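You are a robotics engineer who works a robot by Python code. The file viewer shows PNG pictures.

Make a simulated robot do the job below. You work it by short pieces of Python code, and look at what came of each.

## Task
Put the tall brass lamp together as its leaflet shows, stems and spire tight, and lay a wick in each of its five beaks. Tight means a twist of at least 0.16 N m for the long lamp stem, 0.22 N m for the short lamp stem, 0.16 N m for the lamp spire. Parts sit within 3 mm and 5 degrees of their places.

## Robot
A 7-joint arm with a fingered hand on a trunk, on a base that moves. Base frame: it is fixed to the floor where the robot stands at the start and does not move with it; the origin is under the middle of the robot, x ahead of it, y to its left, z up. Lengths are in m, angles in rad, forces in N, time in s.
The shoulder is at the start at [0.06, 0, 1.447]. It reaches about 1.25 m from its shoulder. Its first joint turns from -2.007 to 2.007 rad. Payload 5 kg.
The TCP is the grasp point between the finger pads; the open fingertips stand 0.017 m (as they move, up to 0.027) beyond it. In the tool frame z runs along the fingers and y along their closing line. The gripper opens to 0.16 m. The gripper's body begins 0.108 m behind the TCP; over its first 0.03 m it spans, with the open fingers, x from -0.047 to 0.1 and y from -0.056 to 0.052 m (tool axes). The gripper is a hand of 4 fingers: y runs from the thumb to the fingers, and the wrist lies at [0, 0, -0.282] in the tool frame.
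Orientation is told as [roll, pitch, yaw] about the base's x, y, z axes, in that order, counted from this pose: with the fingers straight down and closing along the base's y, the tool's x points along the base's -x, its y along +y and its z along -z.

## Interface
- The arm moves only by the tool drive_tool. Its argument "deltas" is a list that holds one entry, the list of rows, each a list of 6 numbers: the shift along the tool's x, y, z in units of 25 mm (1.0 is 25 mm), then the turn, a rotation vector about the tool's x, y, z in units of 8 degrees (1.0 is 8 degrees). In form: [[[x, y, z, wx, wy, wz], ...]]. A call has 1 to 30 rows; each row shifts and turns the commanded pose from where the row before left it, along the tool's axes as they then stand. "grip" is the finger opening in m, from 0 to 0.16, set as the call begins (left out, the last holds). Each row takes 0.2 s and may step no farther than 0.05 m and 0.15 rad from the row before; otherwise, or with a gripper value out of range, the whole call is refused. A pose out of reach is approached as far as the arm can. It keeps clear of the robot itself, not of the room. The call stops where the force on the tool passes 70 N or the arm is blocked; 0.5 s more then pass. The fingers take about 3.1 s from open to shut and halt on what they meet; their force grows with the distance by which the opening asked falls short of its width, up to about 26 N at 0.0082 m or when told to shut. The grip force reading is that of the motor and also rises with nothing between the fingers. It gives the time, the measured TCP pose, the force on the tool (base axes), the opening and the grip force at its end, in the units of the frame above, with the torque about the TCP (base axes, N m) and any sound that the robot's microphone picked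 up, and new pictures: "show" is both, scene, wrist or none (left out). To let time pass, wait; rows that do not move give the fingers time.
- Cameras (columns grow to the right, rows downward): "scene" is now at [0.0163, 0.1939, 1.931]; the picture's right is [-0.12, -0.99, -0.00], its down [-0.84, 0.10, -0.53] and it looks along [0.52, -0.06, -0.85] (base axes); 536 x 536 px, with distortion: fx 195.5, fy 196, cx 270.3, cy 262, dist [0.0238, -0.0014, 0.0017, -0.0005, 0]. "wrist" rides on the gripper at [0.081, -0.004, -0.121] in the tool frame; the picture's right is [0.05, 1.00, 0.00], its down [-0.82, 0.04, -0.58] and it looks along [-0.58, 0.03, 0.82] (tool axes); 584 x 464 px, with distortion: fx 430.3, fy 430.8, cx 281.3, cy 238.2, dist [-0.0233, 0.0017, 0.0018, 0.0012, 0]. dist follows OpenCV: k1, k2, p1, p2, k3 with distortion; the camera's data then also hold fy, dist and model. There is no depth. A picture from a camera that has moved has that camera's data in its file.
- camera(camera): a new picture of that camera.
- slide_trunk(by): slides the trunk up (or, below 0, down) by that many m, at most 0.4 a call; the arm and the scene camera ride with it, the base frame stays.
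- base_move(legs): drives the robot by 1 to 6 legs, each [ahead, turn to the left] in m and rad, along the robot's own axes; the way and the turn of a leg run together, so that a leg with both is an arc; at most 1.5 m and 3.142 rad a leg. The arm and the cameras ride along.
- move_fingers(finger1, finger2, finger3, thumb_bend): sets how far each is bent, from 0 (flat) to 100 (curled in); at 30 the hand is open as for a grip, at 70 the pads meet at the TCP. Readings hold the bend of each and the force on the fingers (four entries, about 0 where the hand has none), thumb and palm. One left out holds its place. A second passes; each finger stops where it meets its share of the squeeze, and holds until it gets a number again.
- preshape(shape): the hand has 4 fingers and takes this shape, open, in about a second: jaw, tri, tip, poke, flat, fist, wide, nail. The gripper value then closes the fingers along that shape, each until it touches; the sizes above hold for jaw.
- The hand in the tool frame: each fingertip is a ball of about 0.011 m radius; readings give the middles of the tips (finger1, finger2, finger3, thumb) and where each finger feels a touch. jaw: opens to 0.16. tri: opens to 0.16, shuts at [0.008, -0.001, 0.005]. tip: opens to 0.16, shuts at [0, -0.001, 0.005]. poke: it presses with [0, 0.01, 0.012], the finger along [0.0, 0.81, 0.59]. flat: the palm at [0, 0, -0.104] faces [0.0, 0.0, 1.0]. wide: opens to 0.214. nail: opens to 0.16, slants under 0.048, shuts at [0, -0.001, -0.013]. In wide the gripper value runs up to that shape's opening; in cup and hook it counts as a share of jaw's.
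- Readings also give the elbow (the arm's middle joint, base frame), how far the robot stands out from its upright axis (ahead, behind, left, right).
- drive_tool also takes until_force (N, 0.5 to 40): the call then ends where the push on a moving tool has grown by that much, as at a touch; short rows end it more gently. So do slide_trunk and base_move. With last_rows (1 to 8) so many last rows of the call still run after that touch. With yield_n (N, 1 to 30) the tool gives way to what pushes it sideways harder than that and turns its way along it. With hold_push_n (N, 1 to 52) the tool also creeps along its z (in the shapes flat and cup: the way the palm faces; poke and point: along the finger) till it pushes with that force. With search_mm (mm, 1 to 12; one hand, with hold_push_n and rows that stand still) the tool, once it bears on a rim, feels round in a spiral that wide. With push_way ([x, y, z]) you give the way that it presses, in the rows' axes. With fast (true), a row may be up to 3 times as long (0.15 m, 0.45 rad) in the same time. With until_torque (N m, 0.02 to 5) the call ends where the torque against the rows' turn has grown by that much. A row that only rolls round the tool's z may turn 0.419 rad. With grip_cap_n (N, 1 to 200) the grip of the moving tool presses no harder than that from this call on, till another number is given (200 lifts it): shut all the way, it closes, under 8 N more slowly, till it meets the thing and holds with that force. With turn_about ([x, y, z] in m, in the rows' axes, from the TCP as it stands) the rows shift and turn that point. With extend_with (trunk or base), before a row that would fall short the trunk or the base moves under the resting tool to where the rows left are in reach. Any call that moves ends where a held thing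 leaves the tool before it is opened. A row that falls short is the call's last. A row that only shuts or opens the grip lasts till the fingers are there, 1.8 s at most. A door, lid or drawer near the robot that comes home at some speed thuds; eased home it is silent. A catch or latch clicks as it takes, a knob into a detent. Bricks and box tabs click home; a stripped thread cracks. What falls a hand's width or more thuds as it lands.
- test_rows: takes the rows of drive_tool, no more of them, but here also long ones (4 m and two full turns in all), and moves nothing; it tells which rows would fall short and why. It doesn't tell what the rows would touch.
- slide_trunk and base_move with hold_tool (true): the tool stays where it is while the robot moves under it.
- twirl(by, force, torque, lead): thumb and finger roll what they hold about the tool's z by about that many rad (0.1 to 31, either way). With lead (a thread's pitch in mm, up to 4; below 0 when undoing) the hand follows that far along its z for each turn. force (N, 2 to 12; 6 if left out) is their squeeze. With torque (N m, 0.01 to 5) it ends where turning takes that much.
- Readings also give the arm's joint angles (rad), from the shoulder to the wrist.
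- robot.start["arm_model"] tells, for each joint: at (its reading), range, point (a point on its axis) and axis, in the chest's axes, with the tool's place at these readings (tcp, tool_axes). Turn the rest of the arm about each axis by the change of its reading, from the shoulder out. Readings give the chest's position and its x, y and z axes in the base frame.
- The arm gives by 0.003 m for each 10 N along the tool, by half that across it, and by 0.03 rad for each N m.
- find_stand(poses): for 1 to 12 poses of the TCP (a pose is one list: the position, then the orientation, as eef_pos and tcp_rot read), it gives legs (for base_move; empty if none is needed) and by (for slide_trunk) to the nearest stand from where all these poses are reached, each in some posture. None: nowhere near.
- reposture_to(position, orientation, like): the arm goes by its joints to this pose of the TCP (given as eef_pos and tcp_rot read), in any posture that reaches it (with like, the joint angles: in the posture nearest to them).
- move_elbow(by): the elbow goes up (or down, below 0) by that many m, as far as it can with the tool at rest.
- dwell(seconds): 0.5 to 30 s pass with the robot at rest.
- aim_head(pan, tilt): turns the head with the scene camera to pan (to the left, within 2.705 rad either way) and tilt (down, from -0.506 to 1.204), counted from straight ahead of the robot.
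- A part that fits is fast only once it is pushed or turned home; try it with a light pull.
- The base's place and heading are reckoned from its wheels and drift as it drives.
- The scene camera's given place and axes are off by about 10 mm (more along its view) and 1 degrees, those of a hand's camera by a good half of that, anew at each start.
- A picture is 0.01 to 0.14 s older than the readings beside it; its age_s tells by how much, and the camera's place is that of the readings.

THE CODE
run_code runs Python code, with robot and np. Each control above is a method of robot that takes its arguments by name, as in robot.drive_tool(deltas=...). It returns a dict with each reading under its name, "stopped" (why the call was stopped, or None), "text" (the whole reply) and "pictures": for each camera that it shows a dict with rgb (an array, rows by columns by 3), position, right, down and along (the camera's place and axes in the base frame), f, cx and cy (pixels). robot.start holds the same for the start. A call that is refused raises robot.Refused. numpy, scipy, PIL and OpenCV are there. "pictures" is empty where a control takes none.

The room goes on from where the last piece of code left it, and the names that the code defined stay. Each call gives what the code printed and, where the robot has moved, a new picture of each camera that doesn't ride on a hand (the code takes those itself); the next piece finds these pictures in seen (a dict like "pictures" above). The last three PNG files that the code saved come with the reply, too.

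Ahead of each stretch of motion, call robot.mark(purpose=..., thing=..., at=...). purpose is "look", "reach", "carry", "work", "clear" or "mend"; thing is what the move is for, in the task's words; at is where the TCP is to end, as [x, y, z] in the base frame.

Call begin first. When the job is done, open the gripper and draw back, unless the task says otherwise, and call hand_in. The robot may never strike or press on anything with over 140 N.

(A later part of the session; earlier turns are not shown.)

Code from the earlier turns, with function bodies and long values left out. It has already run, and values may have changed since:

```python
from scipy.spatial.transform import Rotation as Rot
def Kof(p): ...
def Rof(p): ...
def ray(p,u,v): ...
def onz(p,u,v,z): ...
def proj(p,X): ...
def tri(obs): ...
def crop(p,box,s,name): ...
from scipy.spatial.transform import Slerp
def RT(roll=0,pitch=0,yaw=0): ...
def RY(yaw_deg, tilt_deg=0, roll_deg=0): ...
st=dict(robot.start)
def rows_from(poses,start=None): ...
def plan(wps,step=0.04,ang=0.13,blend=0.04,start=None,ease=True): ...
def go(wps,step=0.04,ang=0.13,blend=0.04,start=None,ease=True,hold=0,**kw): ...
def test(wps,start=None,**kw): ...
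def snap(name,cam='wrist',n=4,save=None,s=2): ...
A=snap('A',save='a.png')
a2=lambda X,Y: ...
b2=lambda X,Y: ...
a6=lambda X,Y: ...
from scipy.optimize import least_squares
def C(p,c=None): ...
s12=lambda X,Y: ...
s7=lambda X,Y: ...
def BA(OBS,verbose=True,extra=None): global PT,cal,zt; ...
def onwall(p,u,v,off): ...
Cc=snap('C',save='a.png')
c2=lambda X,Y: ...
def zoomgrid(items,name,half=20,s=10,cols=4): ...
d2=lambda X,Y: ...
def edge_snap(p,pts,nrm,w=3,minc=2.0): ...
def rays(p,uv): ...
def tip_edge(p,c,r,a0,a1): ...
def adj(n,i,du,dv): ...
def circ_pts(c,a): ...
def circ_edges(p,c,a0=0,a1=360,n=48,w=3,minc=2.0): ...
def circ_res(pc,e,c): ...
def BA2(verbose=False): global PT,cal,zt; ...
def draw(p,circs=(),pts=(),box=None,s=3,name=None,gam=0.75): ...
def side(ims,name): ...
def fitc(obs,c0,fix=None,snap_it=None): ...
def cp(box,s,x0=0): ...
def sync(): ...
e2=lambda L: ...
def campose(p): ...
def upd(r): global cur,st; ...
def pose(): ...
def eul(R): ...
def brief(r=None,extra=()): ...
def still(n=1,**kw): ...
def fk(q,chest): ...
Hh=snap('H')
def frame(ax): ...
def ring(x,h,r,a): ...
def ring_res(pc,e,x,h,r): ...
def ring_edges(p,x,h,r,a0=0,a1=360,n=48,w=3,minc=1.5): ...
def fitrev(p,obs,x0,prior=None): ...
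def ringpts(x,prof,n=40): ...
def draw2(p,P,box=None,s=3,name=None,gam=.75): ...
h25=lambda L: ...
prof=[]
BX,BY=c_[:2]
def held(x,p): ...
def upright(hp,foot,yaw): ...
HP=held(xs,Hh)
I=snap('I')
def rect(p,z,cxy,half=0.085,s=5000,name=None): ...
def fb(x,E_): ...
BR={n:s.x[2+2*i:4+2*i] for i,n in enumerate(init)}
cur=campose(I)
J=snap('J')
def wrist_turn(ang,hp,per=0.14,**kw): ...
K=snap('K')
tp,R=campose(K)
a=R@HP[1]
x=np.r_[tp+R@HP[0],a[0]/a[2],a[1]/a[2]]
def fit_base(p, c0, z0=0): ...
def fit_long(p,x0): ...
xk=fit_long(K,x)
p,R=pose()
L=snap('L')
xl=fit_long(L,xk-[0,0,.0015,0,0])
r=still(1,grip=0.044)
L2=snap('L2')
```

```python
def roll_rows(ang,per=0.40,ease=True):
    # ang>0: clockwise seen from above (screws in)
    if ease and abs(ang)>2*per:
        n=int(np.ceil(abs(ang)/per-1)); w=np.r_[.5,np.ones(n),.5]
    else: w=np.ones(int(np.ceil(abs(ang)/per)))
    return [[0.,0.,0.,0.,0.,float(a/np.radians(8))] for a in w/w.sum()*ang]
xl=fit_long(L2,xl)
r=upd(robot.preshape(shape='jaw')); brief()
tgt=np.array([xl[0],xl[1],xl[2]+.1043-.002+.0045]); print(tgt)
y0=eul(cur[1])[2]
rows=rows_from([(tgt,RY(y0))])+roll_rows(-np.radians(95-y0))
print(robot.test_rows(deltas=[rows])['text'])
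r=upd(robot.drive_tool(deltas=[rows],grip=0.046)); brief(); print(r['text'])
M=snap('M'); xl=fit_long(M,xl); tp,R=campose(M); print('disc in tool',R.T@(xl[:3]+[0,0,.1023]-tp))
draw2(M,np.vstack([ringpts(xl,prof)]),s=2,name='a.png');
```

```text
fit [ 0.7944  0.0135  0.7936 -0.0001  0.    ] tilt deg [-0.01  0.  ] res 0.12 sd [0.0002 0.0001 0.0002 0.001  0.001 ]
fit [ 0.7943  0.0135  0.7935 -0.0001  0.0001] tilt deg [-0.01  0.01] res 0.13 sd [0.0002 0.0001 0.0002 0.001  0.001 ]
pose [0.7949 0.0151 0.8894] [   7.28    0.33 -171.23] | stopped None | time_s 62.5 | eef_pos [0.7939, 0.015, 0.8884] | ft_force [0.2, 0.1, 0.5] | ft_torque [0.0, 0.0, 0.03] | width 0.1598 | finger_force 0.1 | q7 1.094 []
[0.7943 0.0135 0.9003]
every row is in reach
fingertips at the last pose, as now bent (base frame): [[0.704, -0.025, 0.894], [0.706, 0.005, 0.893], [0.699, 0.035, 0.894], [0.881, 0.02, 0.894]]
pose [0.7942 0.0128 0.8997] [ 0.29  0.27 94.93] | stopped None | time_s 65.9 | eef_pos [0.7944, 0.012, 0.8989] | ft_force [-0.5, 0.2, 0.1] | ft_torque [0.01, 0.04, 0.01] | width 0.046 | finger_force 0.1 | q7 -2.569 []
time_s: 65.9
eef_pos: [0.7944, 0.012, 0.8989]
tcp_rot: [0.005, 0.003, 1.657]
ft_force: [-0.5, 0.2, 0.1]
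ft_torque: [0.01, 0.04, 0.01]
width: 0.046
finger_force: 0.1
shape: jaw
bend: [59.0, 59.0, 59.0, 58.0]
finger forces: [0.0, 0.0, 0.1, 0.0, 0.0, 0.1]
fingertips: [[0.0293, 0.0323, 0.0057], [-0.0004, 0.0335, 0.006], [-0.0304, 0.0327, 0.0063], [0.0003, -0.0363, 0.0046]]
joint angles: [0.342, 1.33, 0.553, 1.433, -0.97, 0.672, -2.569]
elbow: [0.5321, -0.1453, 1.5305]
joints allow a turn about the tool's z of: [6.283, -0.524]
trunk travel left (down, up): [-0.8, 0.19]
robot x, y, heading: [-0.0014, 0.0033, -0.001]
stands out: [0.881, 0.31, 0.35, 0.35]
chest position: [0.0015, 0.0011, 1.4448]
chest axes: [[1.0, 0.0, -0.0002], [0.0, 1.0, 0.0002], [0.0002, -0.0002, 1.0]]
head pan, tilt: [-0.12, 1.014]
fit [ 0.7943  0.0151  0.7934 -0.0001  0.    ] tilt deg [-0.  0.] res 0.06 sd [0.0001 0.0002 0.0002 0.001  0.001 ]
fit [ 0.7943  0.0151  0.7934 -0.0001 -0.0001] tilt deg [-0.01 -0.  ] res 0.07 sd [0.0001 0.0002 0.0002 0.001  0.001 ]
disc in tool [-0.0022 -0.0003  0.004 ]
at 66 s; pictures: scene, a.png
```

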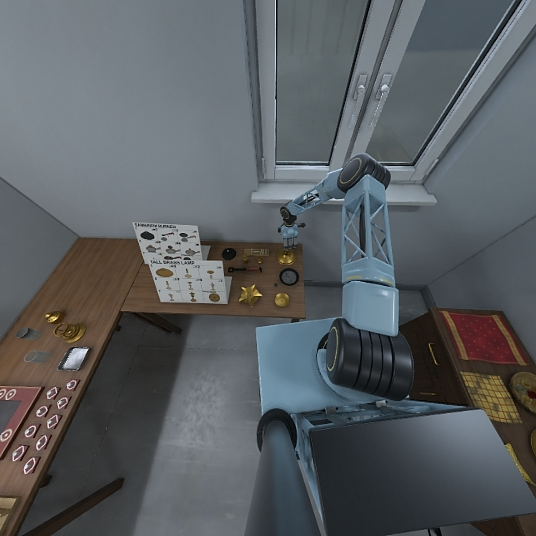

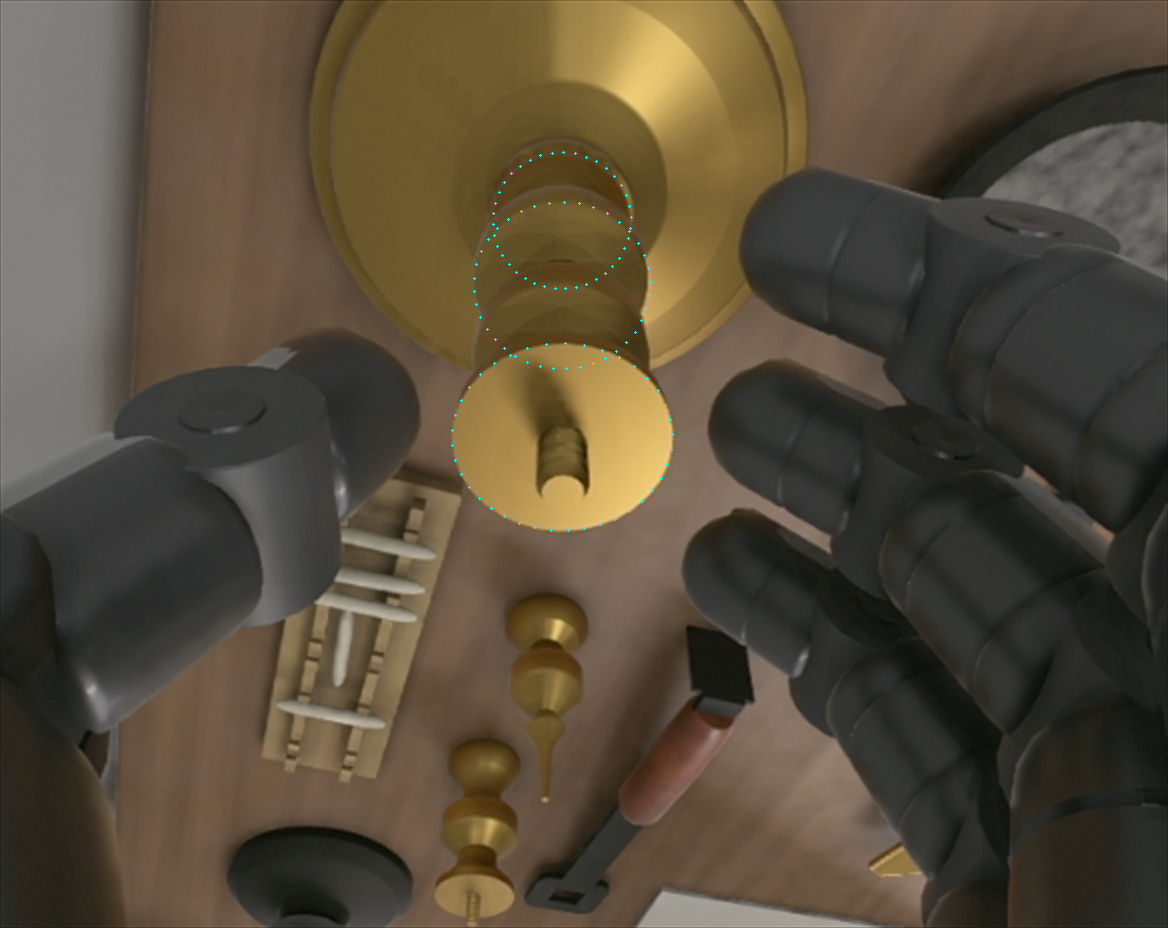

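```python
AX=np.array([0.7950,0.0141])
p,R=pose()
go([((AX[0],AX[1],p[2]-.0003),RY(95))],grip=0.031,grip_cap_n=8,hold=3); print(st['finger forces'],st.get('touch'))
```

```text
pose [0.7947 0.0125 0.8991] [-0.19 -0.15 94.86] | stopped None | time_s 67.1 | eef_pos [0.7946, 0.0138, 0.8976] | ft_force [1.3, -1.3, 1.0] | ft_torque [0.0, 0.0, 0.02] | width 0.0323 | finger_force 6.5 | q7 -2.566 []
[0.1, 2.2, 0.0, 0.0, 3.7, 0.0] [None, [-0.0016, 0.0182, 0.0041], None, [0.0014, -0.0156, 0.0035]]
at 67 s; pictures: scene
```

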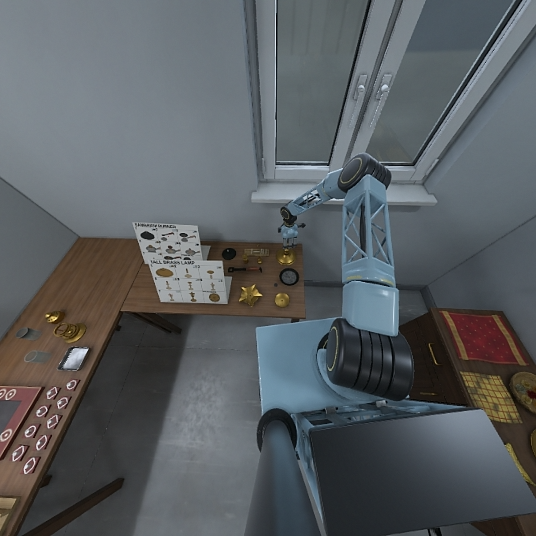

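```python
rows=roll_rows(np.radians(300))
r=upd(robot.drive_tool(deltas=[rows],grip=0.027,grip_cap_n=14,until_torque=0.15)); brief(); print(r['text'])
N=snap('N'); print('base',fit_base(N,AX,-.002)); xl=fit_long(N,xl-[0,0,.001,0,0]); tp,R=campose(N); print('disc in tool',R.T@(xl[:3]+[0,0,.1023]-tp))
draw2(N,np.vstack([ringpts(xl,prof)]),s=2,name='a.png');
```

```text
pose [0.7963 0.0146 0.8994] [ -0.47   0.07 154.94] | stopped None | time_s 70.7 | eef_pos [0.7935, 0.0143, 0.8988] | ft_force [0.3, -0.6, 0.6] | ft_torque [-0.02, -0.02, 0.03] | width 0.0289 | finger_force 6.4 | q7 1.471 []
time_s: 70.7
eef_pos: [0.7935, 0.0143, 0.8988]
tcp_rot: [-0.011, 0.001, 2.706]
ft_force: [0.3, -0.6, 0.6]
ft_torque: [-0.02, -0.02, 0.03]
width: 0.0289
finger_force: 6.4
shape: jaw
bend: [64.0, 62.0, 64.0, 62.0]
finger forces: [0.0, 2.4, 0.2, 0.0, 2.0, 0.0]
fingertips: [[0.0302, 0.0228, 0.0067], [0.0001, 0.0258, 0.0067], [-0.0298, 0.0228, 0.0062], [-0.0001, -0.0275, 0.0041]]
touch: [-, [-0.0002, 0.0169, 0.0047], -, [0.0007, -0.0169, 0.0044]]
joint angles: [-0.297, 1.285, -0.419, 1.443, 0.799, 0.585, 1.471]
elbow: [0.5341, 0.1266, 1.5495]
joints allow a turn about the tool's z of: [1.745, -5.76]
trunk travel left (down, up): [-0.8, 0.19]
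robot x, y, heading: [-0.0014, 0.0033, -0.001]
stands out: [0.896, 0.31, 0.35, 0.35]
chest position: [-0.0003, -0.0011, 1.4446]
chest axes: [[1.0, -0.0001, -0.0002], [0.0001, 1.0, 0.0], [0.0002, 0.0, 1.0]]
head pan, tilt: [-0.12, 1.014]
base [ 0.7975  0.0146 -0.0023]
fit [0.7951 0.0145 0.7923 0.0002 0.0001] tilt deg [0.01 0.  ] res 1.21 sd [0.0004 0.0002 0.0008 0.0011 0.001 ]
fit [0.7953 0.0144 0.7917 0.0001 0.    ] tilt deg [0. 0.] res 0.34 sd [0.0003 0.0002 0.0004 0.001  0.001 ]
disc in tool [-0.0008  0.0006  0.0054]
at 71 s; pictures: scene, a.png
```

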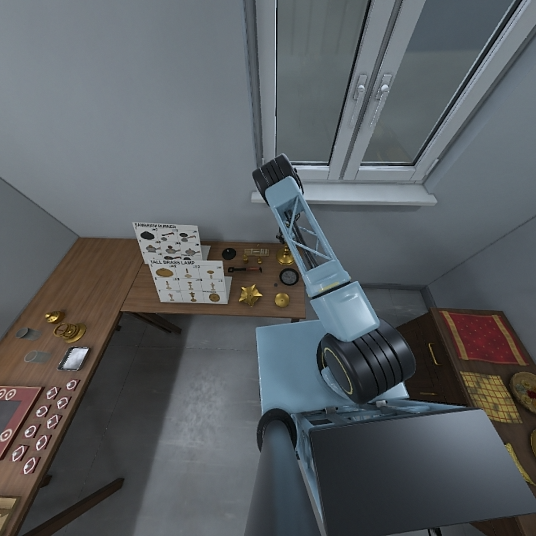

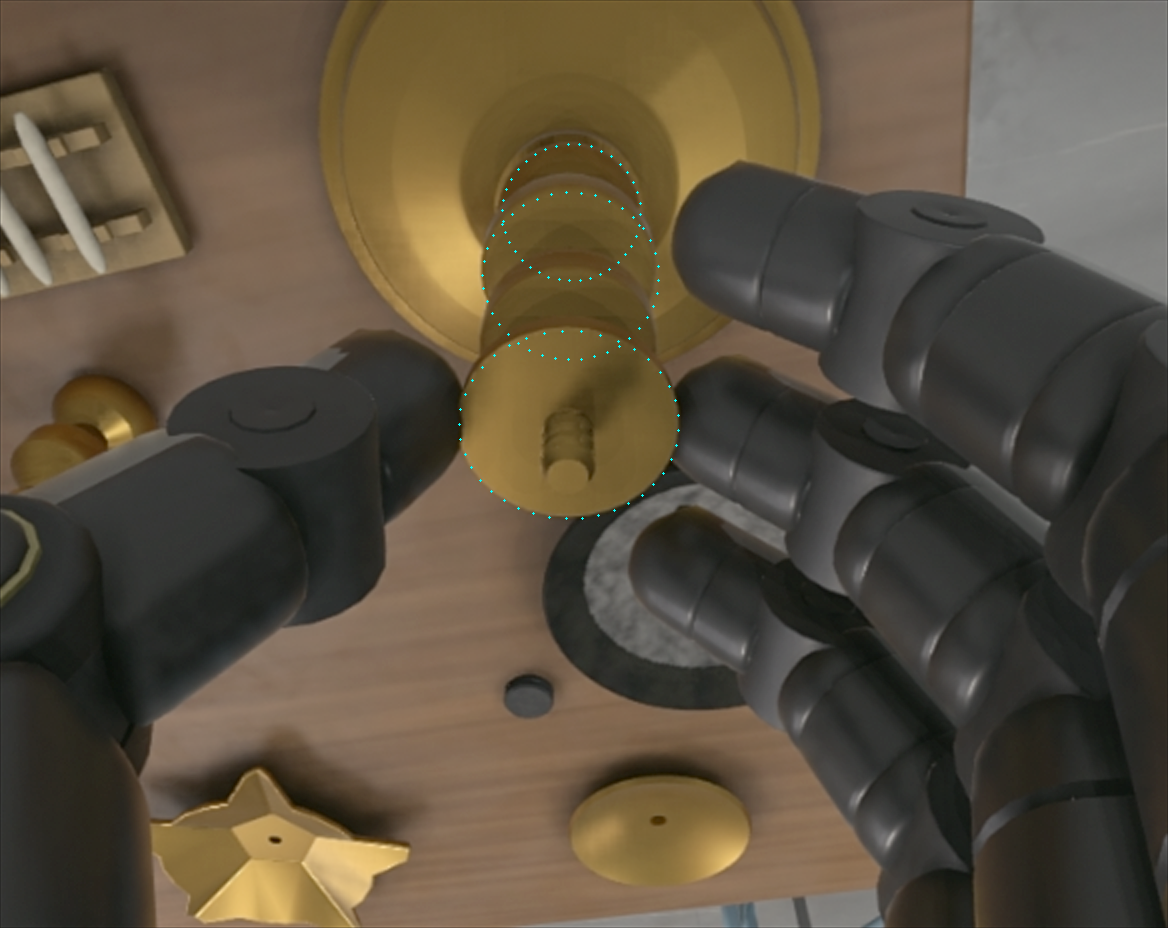

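```python
def fitrev_q(p,obs,x0,prior=None):
    pc=C(p)
    def f(x):
        o=[ring_res(pc,np.array(e,float),x,h,r) for h,r,e in obs if len(e)]
        if prior: o.append(prior(x))
        return np.concatenate(o)
    return least_squares(f,np.array(x0,float),loss='cauchy',f_scale=.3,x_scale=[.001,.001,.001,.01,.01]).x
def fit_disc(p,c,r):
    x=np.r_[c[:3],0,0]
    for w in (5,3,1.5): x=fitrev_q(p,[(0,r,ring_edges(p,x,0,r,n=72,w=w))],x,prior=lambda x:x[3:]/.002)
    return x[:3]
DISC=xl[:3]+[0,0,.1043]
def measure(name,r=.0169):
    global DISC
    p=snap(name); tp,R=campose(p)
    d=fit_disc(p,tp+R@DT,r); b=fit_base(p,d[:2],-.002); DISC=d
    print(name,'disc',d,'in tool',R.T@(d-tp),'base',b,'height over base ref',round(d[2]-b[2],4)); return p
tp,R=campose(N); DT=R.T@(DISC-tp)
def stroke(ang=300,dz=.001,op=.044,cl=.026,tq=.15):
    r=upd(robot.drive_tool(deltas=[[[0.]*6]+roll_rows(-np.radians(ang))],grip=op)); brief()
    r=upd(robot.drive_tool(deltas=[[[0,0,dz/.025,0,0,0],[0.]*6]+roll_rows(np.radians(ang))],grip=cl,until_torque=tq)); brief(extra=('finger forces',))
    return r
measure('N')
r=stroke(); p=measure('O')
draw(p,[[*DISC,.0169]],s=2,name='a.png');
```

```text
N disc [0.796  0.0143 0.8964] in tool [-0.0001  0.0004  0.003 ] base [ 0.7975  0.0146 -0.0023] height over base ref 0.8986
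pose [0.7951 0.0137 0.8999] [-0.41 -0.05 95.28] | stopped None | time_s 75.4 | eef_pos [0.7943, 0.0139, 0.8991] | ft_force [0.4, -0.2, -0.3] | ft_torque [-0.02, 0.02, 0.02] | width 0.0434 | finger_force 0.0 | q7 -2.559 []
pose [0.7948 0.0135 0.8979] [ -0.01  -0.06 154.83] | stopped None | time_s 80.2 | eef_pos [0.7947, 0.0143, 0.8984] | ft_force [-0.3, 2.0, 0.1] | ft_torque [0.01, -0.02, 0.06] | width 0.0273 | finger_force 3.6 | finger forces [0.0, 2.2, 0.0, 0.0, 4.1, 0.1] | q7 1.491 []
O disc [0.7934 0.0129 0.8948] in tool [-0.001   0.0011  0.0031] base [ 0.7947  0.0127 -0.0026] height over base ref 0.8974
at 80 s; pictures: scene, a.png
```

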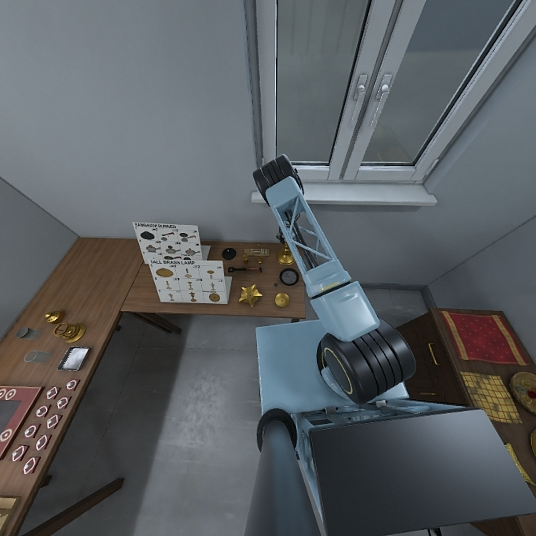

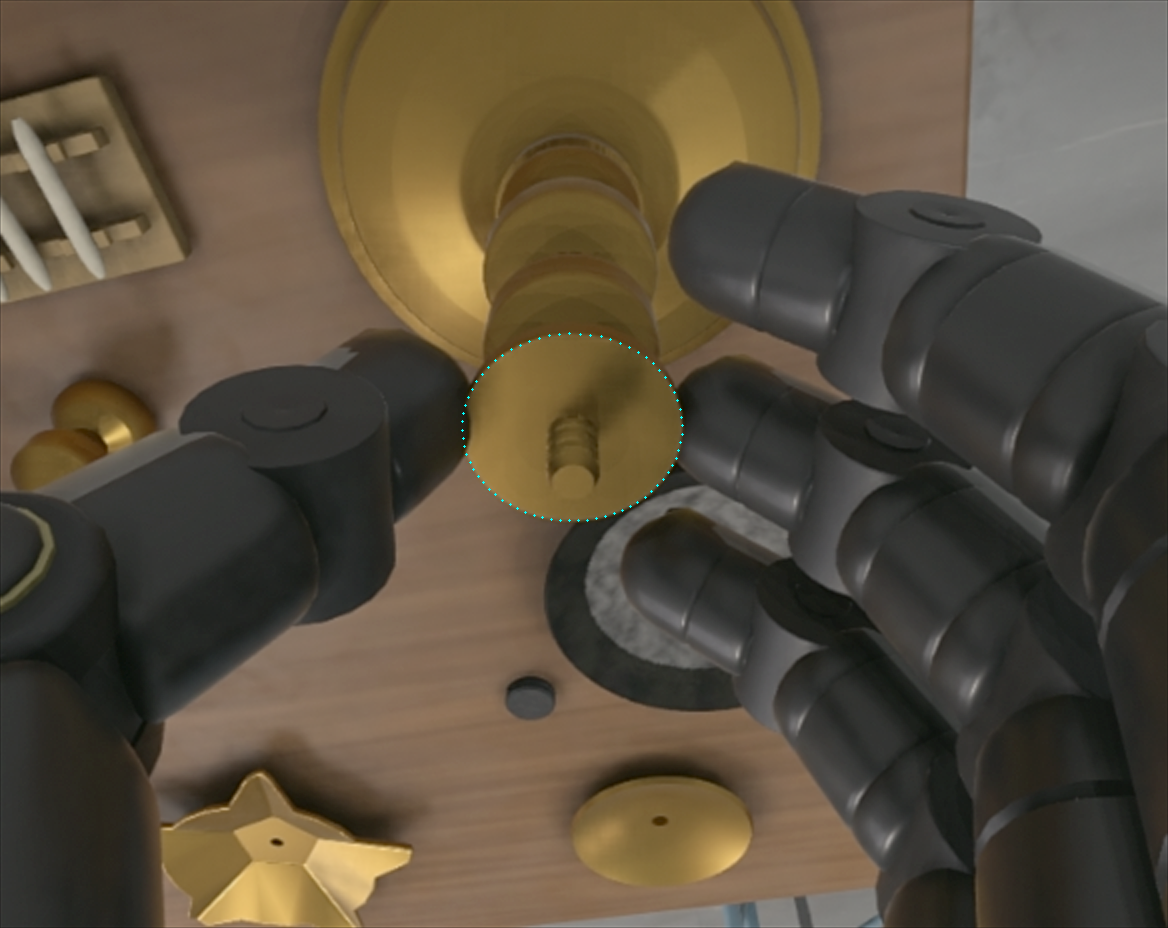

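```python
def measure(name,r=.0169):
    global DISC,DT
    p=snap(name); tp,R=campose(p)
    d=fit_disc(p,tp+R@DT,r); b=fit_base(p,d[:2],-.002); DISC=d; DT=R.T@(d-tp)
    print(name,'disc',d,'in tool',DT,'base',b,'height over base ref',round(d[2]-b[2],4)); return p,d[2]-b[2]
h=0.8974
for i in range(2):
    r=stroke(dz=.0012,cl=.025,tq=.12); p,h2=measure('P%d'%i)
    if r['stopped'] or h-h2<0.0005: break
    h=h2
draw(p,[[*DISC,.0169]],box=(180,0,400,280),s=4,name='a.png');
```

```text
pose [0.7945 0.0129 0.8992] [ 0.15 -0.03 95.17] | stopped None | time_s 84.8 | eef_pos [0.7938, 0.0127, 0.8974] | ft_force [0.3, 0.0, -0.1] | ft_torque [-0.01, 0.03, -0.02] | width 0.0435 | finger_force 0.1 | q7 -2.566 []
pose [0.7954 0.015  0.8967] [ -0.23   0.19 154.88] | stopped None | time_s 88.7 | eef_pos [0.7942, 0.0154, 0.8971] | ft_force [0.7, -0.2, 0.6] | ft_torque [-0.06, 0.02, 0.03] | width 0.0263 | finger_force 3.9 | finger forces [0.1, 3.8, 0.0, 0.0, 3.5, 0.1] | q7 1.485 []
P0 disc [0.7942 0.0143 0.8933] in tool [-0.0008  0.0011  0.0034] base [ 0.796   0.0147 -0.003 ] height over base ref 0.8962
pose [0.7945 0.0126 0.8981] [-0.06 -0.1  95.28] | stopped None | time_s 93.4 | eef_pos [0.7938, 0.0144, 0.8981] | ft_force [-0.2, 0.7, 0.2] | ft_torque [0.04, 0.01, 0.02] | width 0.045 | finger_force 0.0 | q7 -2.56 []
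pose [0.796  0.0149 0.8956] [ -0.22   0.1  154.75] | stopped None | time_s 97.3 | eef_pos [0.7941, 0.0154, 0.8959] | ft_force [-1.2, 2.1, 0.2] | ft_torque [0.04, 0.0, 0.05] | width 0.0272 | finger_force 6.5 | finger forces [0.0, 4.0, 0.0, 0.0, 5.7, 0.0] | q7 1.496 []
P1 disc [0.7944 0.0136 0.8934] in tool [-0.0009  0.0019  0.0022] base [ 0.796   0.0137 -0.0025] height over base ref 0.8959
at 97 s; pictures: scene, a.png
```

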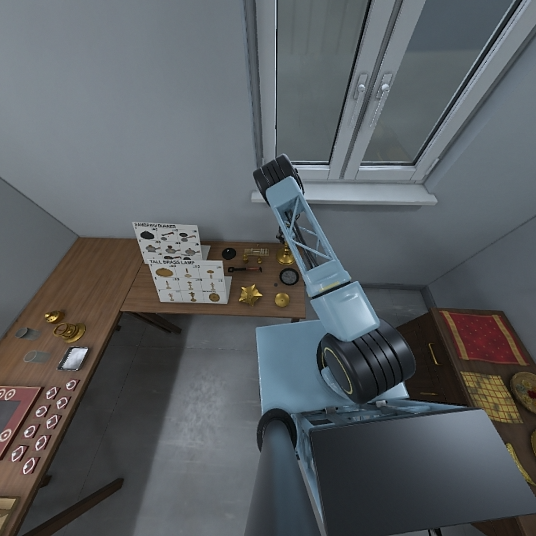

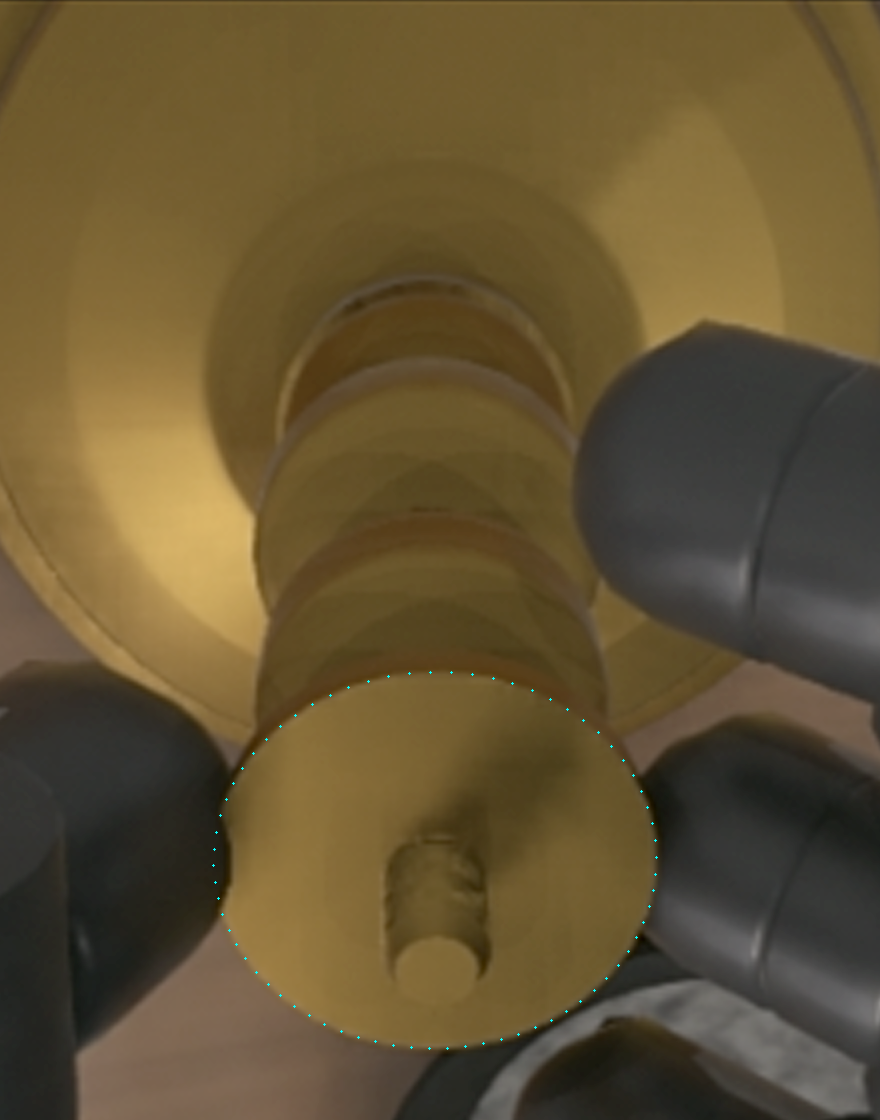

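```python
r=still(4,grip=0.0,grip_cap_n=200); print(r['text'])
p,h=measure('Q'); draw(p,[[*DISC,.0169]],s=2,name='a.png');
```

```text
pose [0.7968 0.0166 0.8952] [ -0.17   0.2  154.92] | stopped None | time_s 98.6 | eef_pos [0.7956, 0.0172, 0.8954] | ft_force [3.2, 6.0, 0.1] | ft_torque [0.02, 0.01, -0.01] | width 0.0222 | finger_force 25.9 | q7 1.497 []
time_s: 98.6
eef_pos: [0.7956, 0.0172, 0.8954]
tcp_rot: [-0.003, 0.003, 2.703]
ft_force: [3.2, 6.0, 0.1]
mean force: [1.35, 4.72, 0.05]
ft_torque: [0.02, 0.01, -0.01]
width: 0.0222
finger_force: 25.9
shape: jaw
bend: [71.0, 61.0, 71.0, 64.0]
finger forces: [0.0, 12.0, 0.0, 0.0, 19.9, 0.0]
fingertips: [[0.0302, 0.0089, 0.0034], [0.0, 0.0282, 0.0074], [-0.0299, 0.0107, 0.0023], [0.0001, -0.0222, 0.0029]]
touch: [-, [0.0006, 0.021, 0.0043], -, [-0.0005, -0.0133, 0.0032]]
joint angles: [-0.293, 1.286, -0.41, 1.435, 0.775, 0.583, 1.497]
elbow: [0.5336, 0.1271, 1.5469]
joints allow a turn about the tool's z of: [1.745, -5.76]
trunk travel left (down, up): [-0.8, 0.19]
robot x, y, heading: [-0.0014, 0.0033, -0.001]
stands out: [0.898, 0.31, 0.35, 0.35]
chest position: [0.0003, 0.0004, 1.4435]
chest axes: [[1.0, 0.0002, -0.0004], [-0.0002, 1.0, -0.0005], [0.0004, 0.0005, 1.0]]
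head pan, tilt: [-0.12, 1.014]
Q disc [0.7942 0.0133 0.8934] in tool [-0.0009  0.0041  0.0018] base [ 0.7961  0.0135 -0.0027] height over base ref 0.8961
at 99 s; pictures: scene, a.png
```

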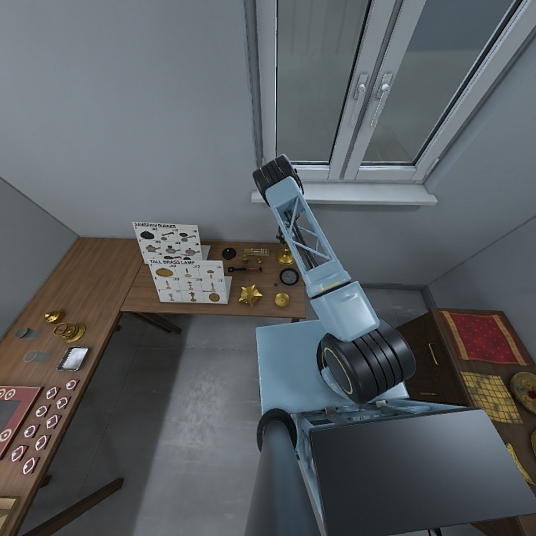

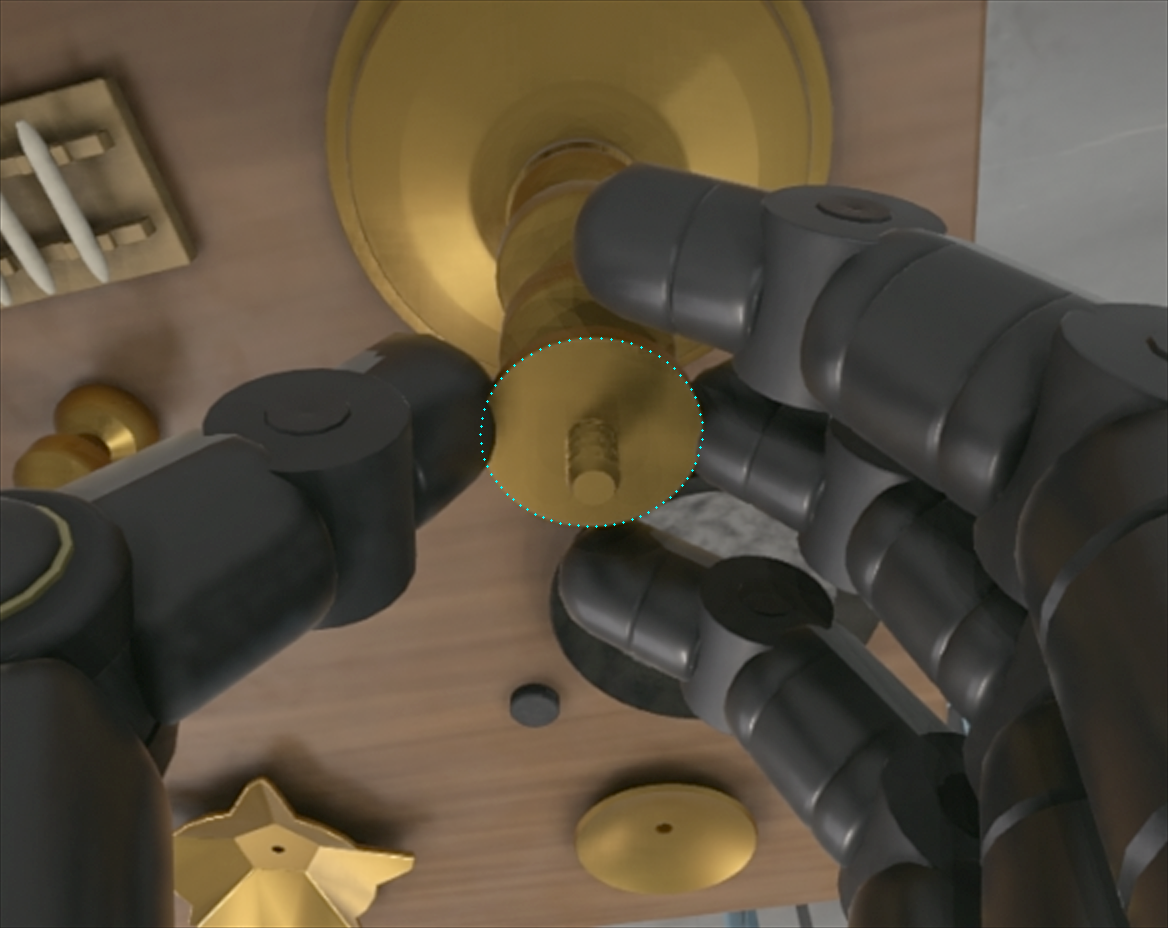

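```python
r=upd(robot.drive_tool(deltas=[[[0,-.0025/.025,0,0,0,0],[0.]*6]])); brief(extra=('finger forces','mean force'))
def tighten(tq,c,per=2.0,n=25,**kw):
    r=upd(robot.drive_tool(deltas=[[[0,0,0,0,0,per/8]]*n],turn_about=[float(c[0]),float(c[1]),0.],until_torque=tq,**kw)); brief(extra=('finger forces',))
    v=cur[1]@np.array([c[0],c[1],0]); F=np.array(r['ft_force']); print('torque about the axis',r['ft_torque'][2]-np.cross(v,F)[2])
    return r
p,h=measure('Q2')
r=tighten(0.25,[0,DT[1]]); print(r['text'])
p,h=measure('Q3'); draw(p,[[*DISC,.0169]],s=2,name='a.png');
```

```text
pose [0.7973 0.0181 0.8957] [ -0.07   0.21 154.88] | stopped None | time_s 99.3 | eef_pos [0.796, 0.0173, 0.8945] | ft_force [0.1, 4.5, 0.0] | ft_torque [0.03, -0.01, 0.01] | width 0.0214 | finger_force 25.9 | finger forces [0.0, 13.0, 0.0, 0.0, 18.5, 0.0] | mean force None | q7 1.501 []
Q2 disc [0.7944 0.0142 0.894 ] in tool [-0.0009  0.0048  0.0017] base [ 0.7964  0.0142 -0.0021] height over base ref 0.8962
pose [0.7992 0.0178 0.8944] [ -1.13  -0.02 136.93] | stopped stopped in row 11: the torque grew by the amount asked; the commanded pose is now the measured one | time_s 103.9 | eef_pos [0.7986, 0.0182, 0.8948] | ft_force [0.0, 2.8, 0.4] | ft_torque [0.12, -0.11, 0.0] | width 0.0167 | finger_force 26.5 | finger forces [0.0, 16.8, 0.0, 0.0, 19.2, 0.0] | q7 1.747 []
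torque about the axis 0.009209927964051049
time_s: 103.9
eef_pos: [0.7986, 0.0182, 0.8948]
tcp_rot: [-0.02, 0.0, 2.39]
ft_force: [0.0, 2.8, 0.4]
ft_torque: [0.12, -0.11, 0.0]
width: 0.0167
finger_force: 26.5
shape: jaw
bend: [72.0, 61.0, 71.0, 66.0]
finger forces: [0.0, 16.8, 0.0, 0.0, 19.2, 0.0]
fingertips: [[0.0302, 0.0072, 0.0029], [0.0007, 0.0292, 0.0078], [-0.0295, 0.0093, 0.0025], [0.0, -0.0197, 0.0041]]
touch: [-, [-0.0005, 0.0231, 0.0028], -, [0.0006, -0.0113, 0.0038]]
joint angles: [-0.316, 1.3, -0.45, 1.433, 0.866, 0.602, 1.747]
elbow: [0.5317, 0.1344, 1.5373]
joints allow a turn about the tool's z of: [1.396, -6.109]
trunk travel left (down, up): [-0.798, 0.192]
robot x, y, heading: [-0.0014, 0.0033, -0.001]
stands out: [0.885, 0.31, 0.35, 0.35]
chest position: [0.0008, 0.0002, 1.4423]
chest axes: [[1.0, -0.0002, -0.0003], [0.0002, 1.0, 0.0], [0.0003, 0.0, 1.0]]
head pan, tilt: [-0.12, 1.014]
stopped in row 11: the torque grew by the amount asked; the commanded pose is now the measured one
Q3 disc [0.7945 0.0135 0.8934] in tool [-0.0005  0.0064  0.0009] base [ 0.7963  0.0132 -0.003 ] height over base ref 0.8964
at 104 s; pictures: scene, a.png
```

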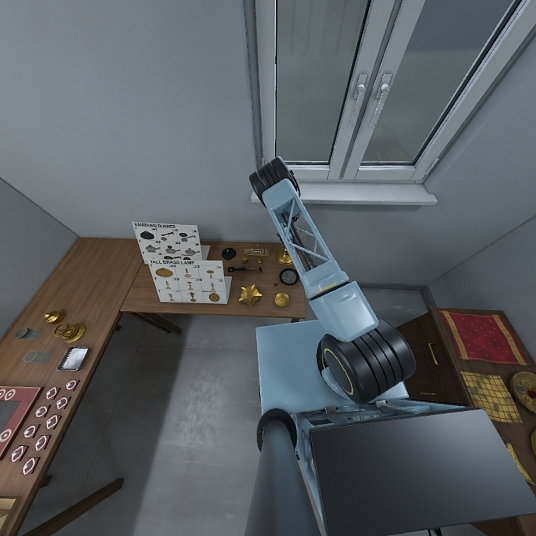

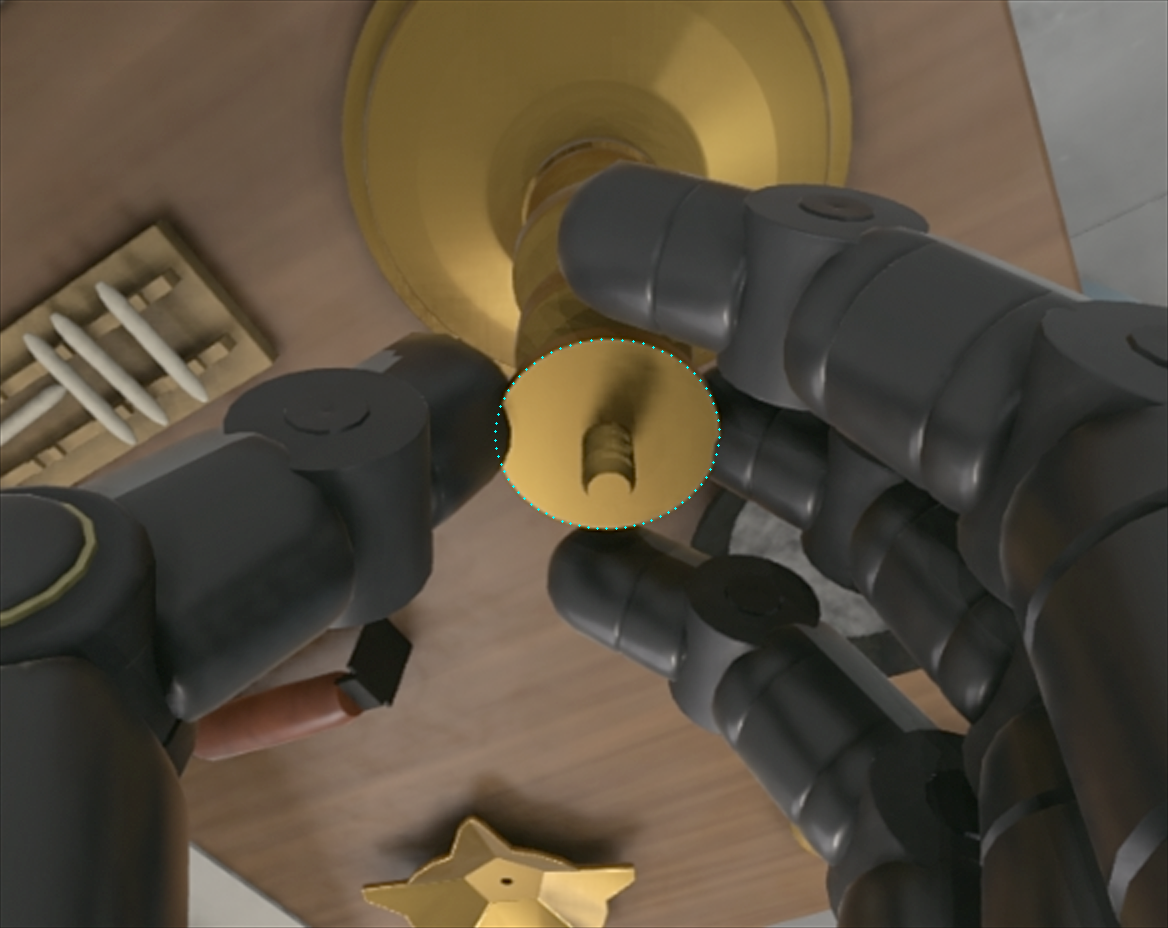

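```python
def fit_ash(p,pts):
    return fitc([(p,pts)],[.623,.021,.76,.063])
ca,e=fitc([(Hh,h25([(975,370),(1060,190),(1300,58),(1000,490),(1180,561),(1350,500)])),(Cc,[(X/2-.5,Y/2-.5) for X,Y in [(110,46),(260,120),(325,240),(290,335),(130,355),(20,270)]]),(A,[(X/2-.5,Y/2-.5) for X,Y in [(335,355),(445,262),(560,360),(450,461)]])],[.623,.021,.76,.063]); print('ash rim',ca,e)
robot.mark(purpose='carry',thing='lamp base with the long stem',at=[0.762,0.004,0.884])
p,R=pose(); yaw=eul(R)[2]
still(1,grip=0.05)
R=RY(yaw); go([(np.r_[AX,0.8825]-R@[0,.003,0],R)],step=.01)
r=still(1,grip=0.0); r=still(2); print(r['finger forces'],r.get('touch'),r.get('mean force'))
p=snap('R',save='a.png')
```

```text
ash rim [0.6232 0.0215 0.7591 0.0653] 0.5666445243236102
pose [0.799  0.0175 0.8939] [ -0.84   0.11 136.88] | stopped None | time_s 105.8 | eef_pos [0.7972, 0.0181, 0.8955] | ft_force [0.3, -0.1, -0.5] | ft_torque [-0.01, 0.02, 0.0] | width 0.0508 | finger_force 0.1 | q7 1.754 []
pose [0.7972 0.0154 0.8844] [ -0.11  -0.03 136.86] | stopped None | time_s 106.7 | eef_pos [0.7965, 0.0149, 0.8839] | ft_force [-0.8, -0.3, 0.8] | ft_torque [0.0, 0.0, -0.01] | width 0.0503 | finger_force 0.0 | q7 1.768 []
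pose [0.7973 0.0159 0.884 ] [ -0.08  -0.02 136.88] | stopped None | time_s 108.8 | eef_pos [0.7967, 0.0153, 0.8834] | ft_force [0.0, -0.6, -0.7] | ft_torque [-0.03, 0.01, -0.04] | width 0.0123 | finger_force 0.3 | q7 1.768 []
pose [0.7999 0.0186 0.8832] [  0.53  -0.06 137.03] | stopped None | time_s 109.6 | eef_pos [0.7989, 0.0184, 0.883] | ft_force [6.3, 4.4, -0.2] | ft_torque [-0.34, 0.33, -0.06] | width 0.0097 | finger_force 25.9 | q7 1.785 []
[0.1, 12.7, 0.1, 0.0, 20.4, 0.1] [None, [0.0006, 0.0187, 0.0106], None, [-0.0002, -0.0103, -0.0078]] [2.92, 2.34, 0.24]
at 110 s; pictures: scene, a.png
```

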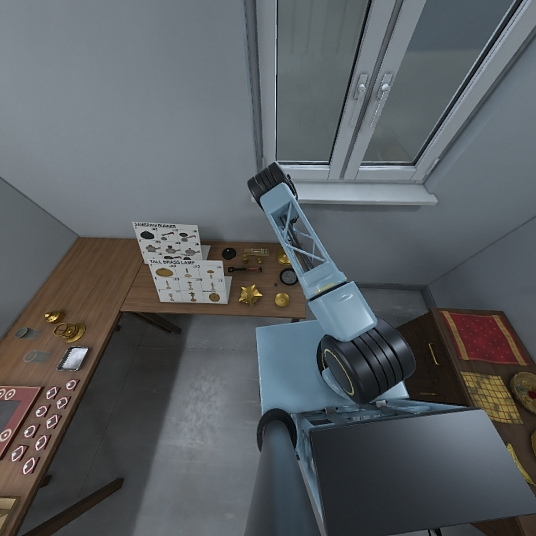

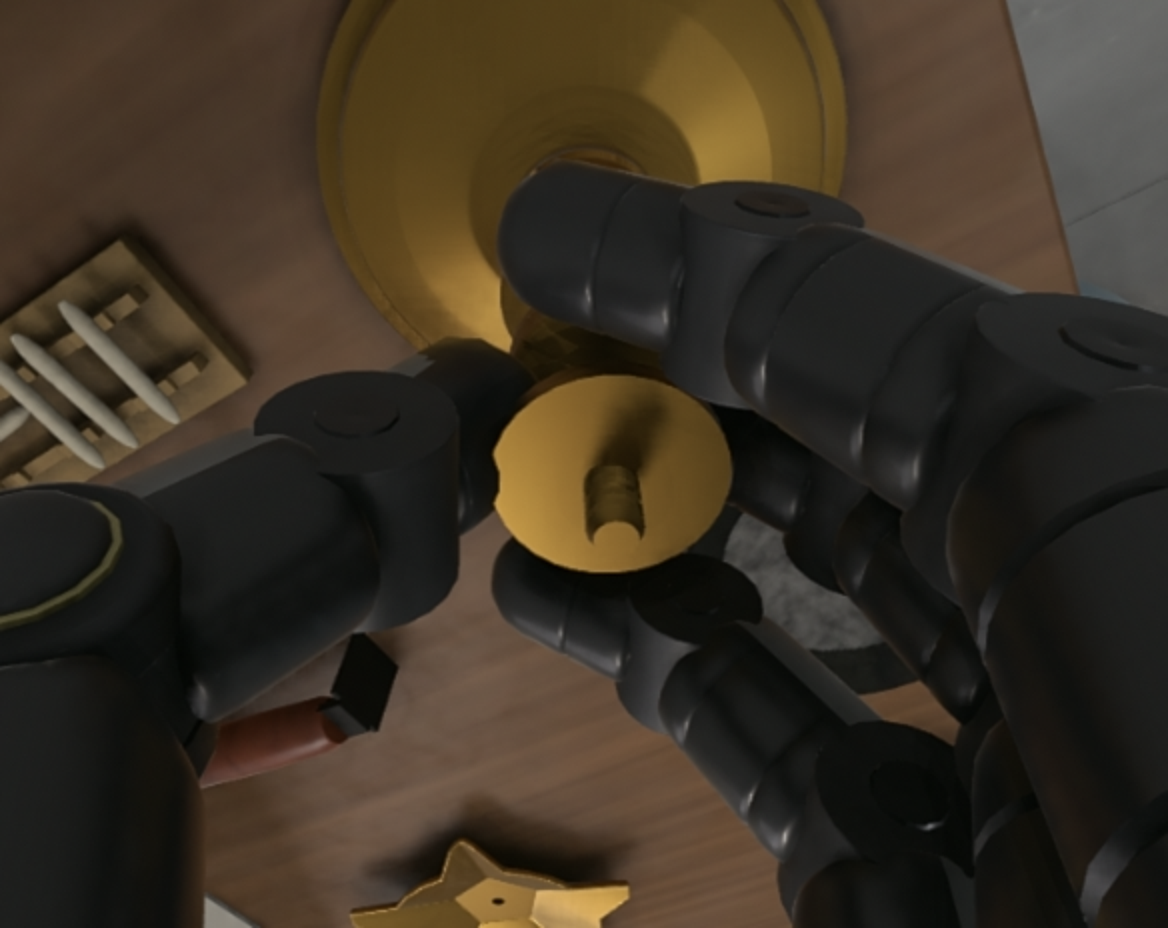

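```python
def shift(d,n=1,hold=0,**kw):
    R=cur[1]; v=(R.T@np.array(d,float)/n/.025).tolist()
    r=upd(robot.drive_tool(deltas=[[v+[0.,0.,0.]]*n+[[0.]*6]*hold],**kw)); brief(extra=('finger forces','mean force')); return r
r=shift([0,0,.008],n=3,hold=2)
p=snap('R',save='a.png'); print(fit_base(p,AX,-.002))
```

```text
pose [0.7961 0.0181 0.8851] [  0.66  -0.24 136.99] | stopped None | time_s 111.0 | eef_pos [0.7963, 0.0178, 0.8846] | ft_force [2.8, 3.0, -10.4] | ft_torque [-0.35, 0.28, 0.0] | width 0.0083 | finger_force 25.8 | finger forces [0.1, 10.0, 0.0, 0.0, 20.7, 0.1] | mean force [3.1, 2.93, -10.04] | q7 1.784 []
[ 0.7947  0.0144 -0.0017]
at 111 s; pictures: scene, a.png
```

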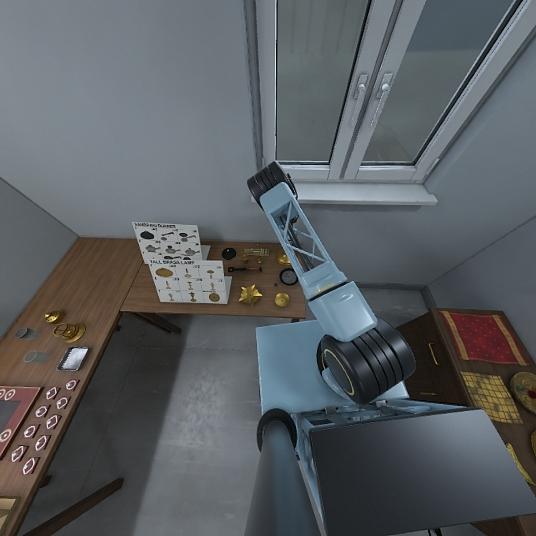

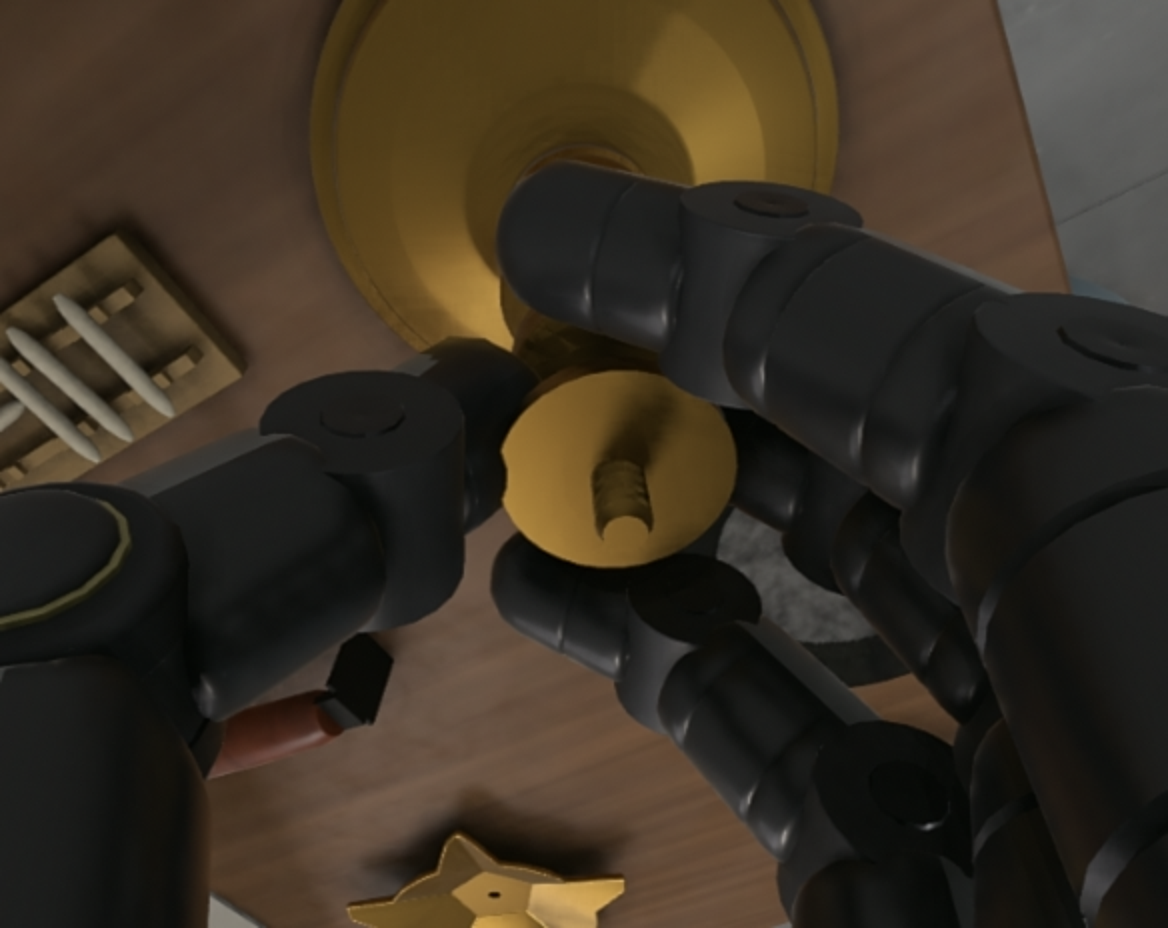

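```python
p,R=pose()
# work from the commanded pose (about 6 mm above the measured one under load)
Rl=Rot.from_rotvec(R@np.array([-1.,0,0])*np.radians(5.5)).as_matrix()@R
a=Rl@HP[1]; print('stem axis with lean',a)
if abs(a[2])<0.995:
    Rl=Rot.from_rotvec(R@np.array([1.,0,0])*np.radians(5.5)).as_matrix()@R; print(Rl@HP[1])
Rm=Slerp([0,1],Rot.from_matrix([R,Rl]))(.35).as_matrix()
go([(p+[-.008,-.002,.009],Rm),(p+[-.035,-.0115,.011],Rl)],step=.005,ang=.03,blend=.005,hold=2); print(st['mean force'],st['finger forces'])
p=snap('R',save='a.png'); print(fit_base(p,(.761,.003),.003))
```

```text
stem axis with lean [0.0053 0.0003 1.    ]
pose [0.7616 0.0053 0.9032] [  5.48  -0.21 136.67] | stopped None | time_s 114.5 | eef_pos [0.7605, 0.0045, 0.903] | ft_force [1.5, -0.2, -27.4] | ft_torque [0.16, -0.14, -0.02] | width 0.0038 | finger_force 26.2 | q7 1.826 []
[0.67, 0.02, -27.8] [0.0, 16.8, 0.1, 0.0, 19.5, 0.0]
[ 0.7552  0.0039 -0.0062]
at 115 s; pictures: scene, a.png
```

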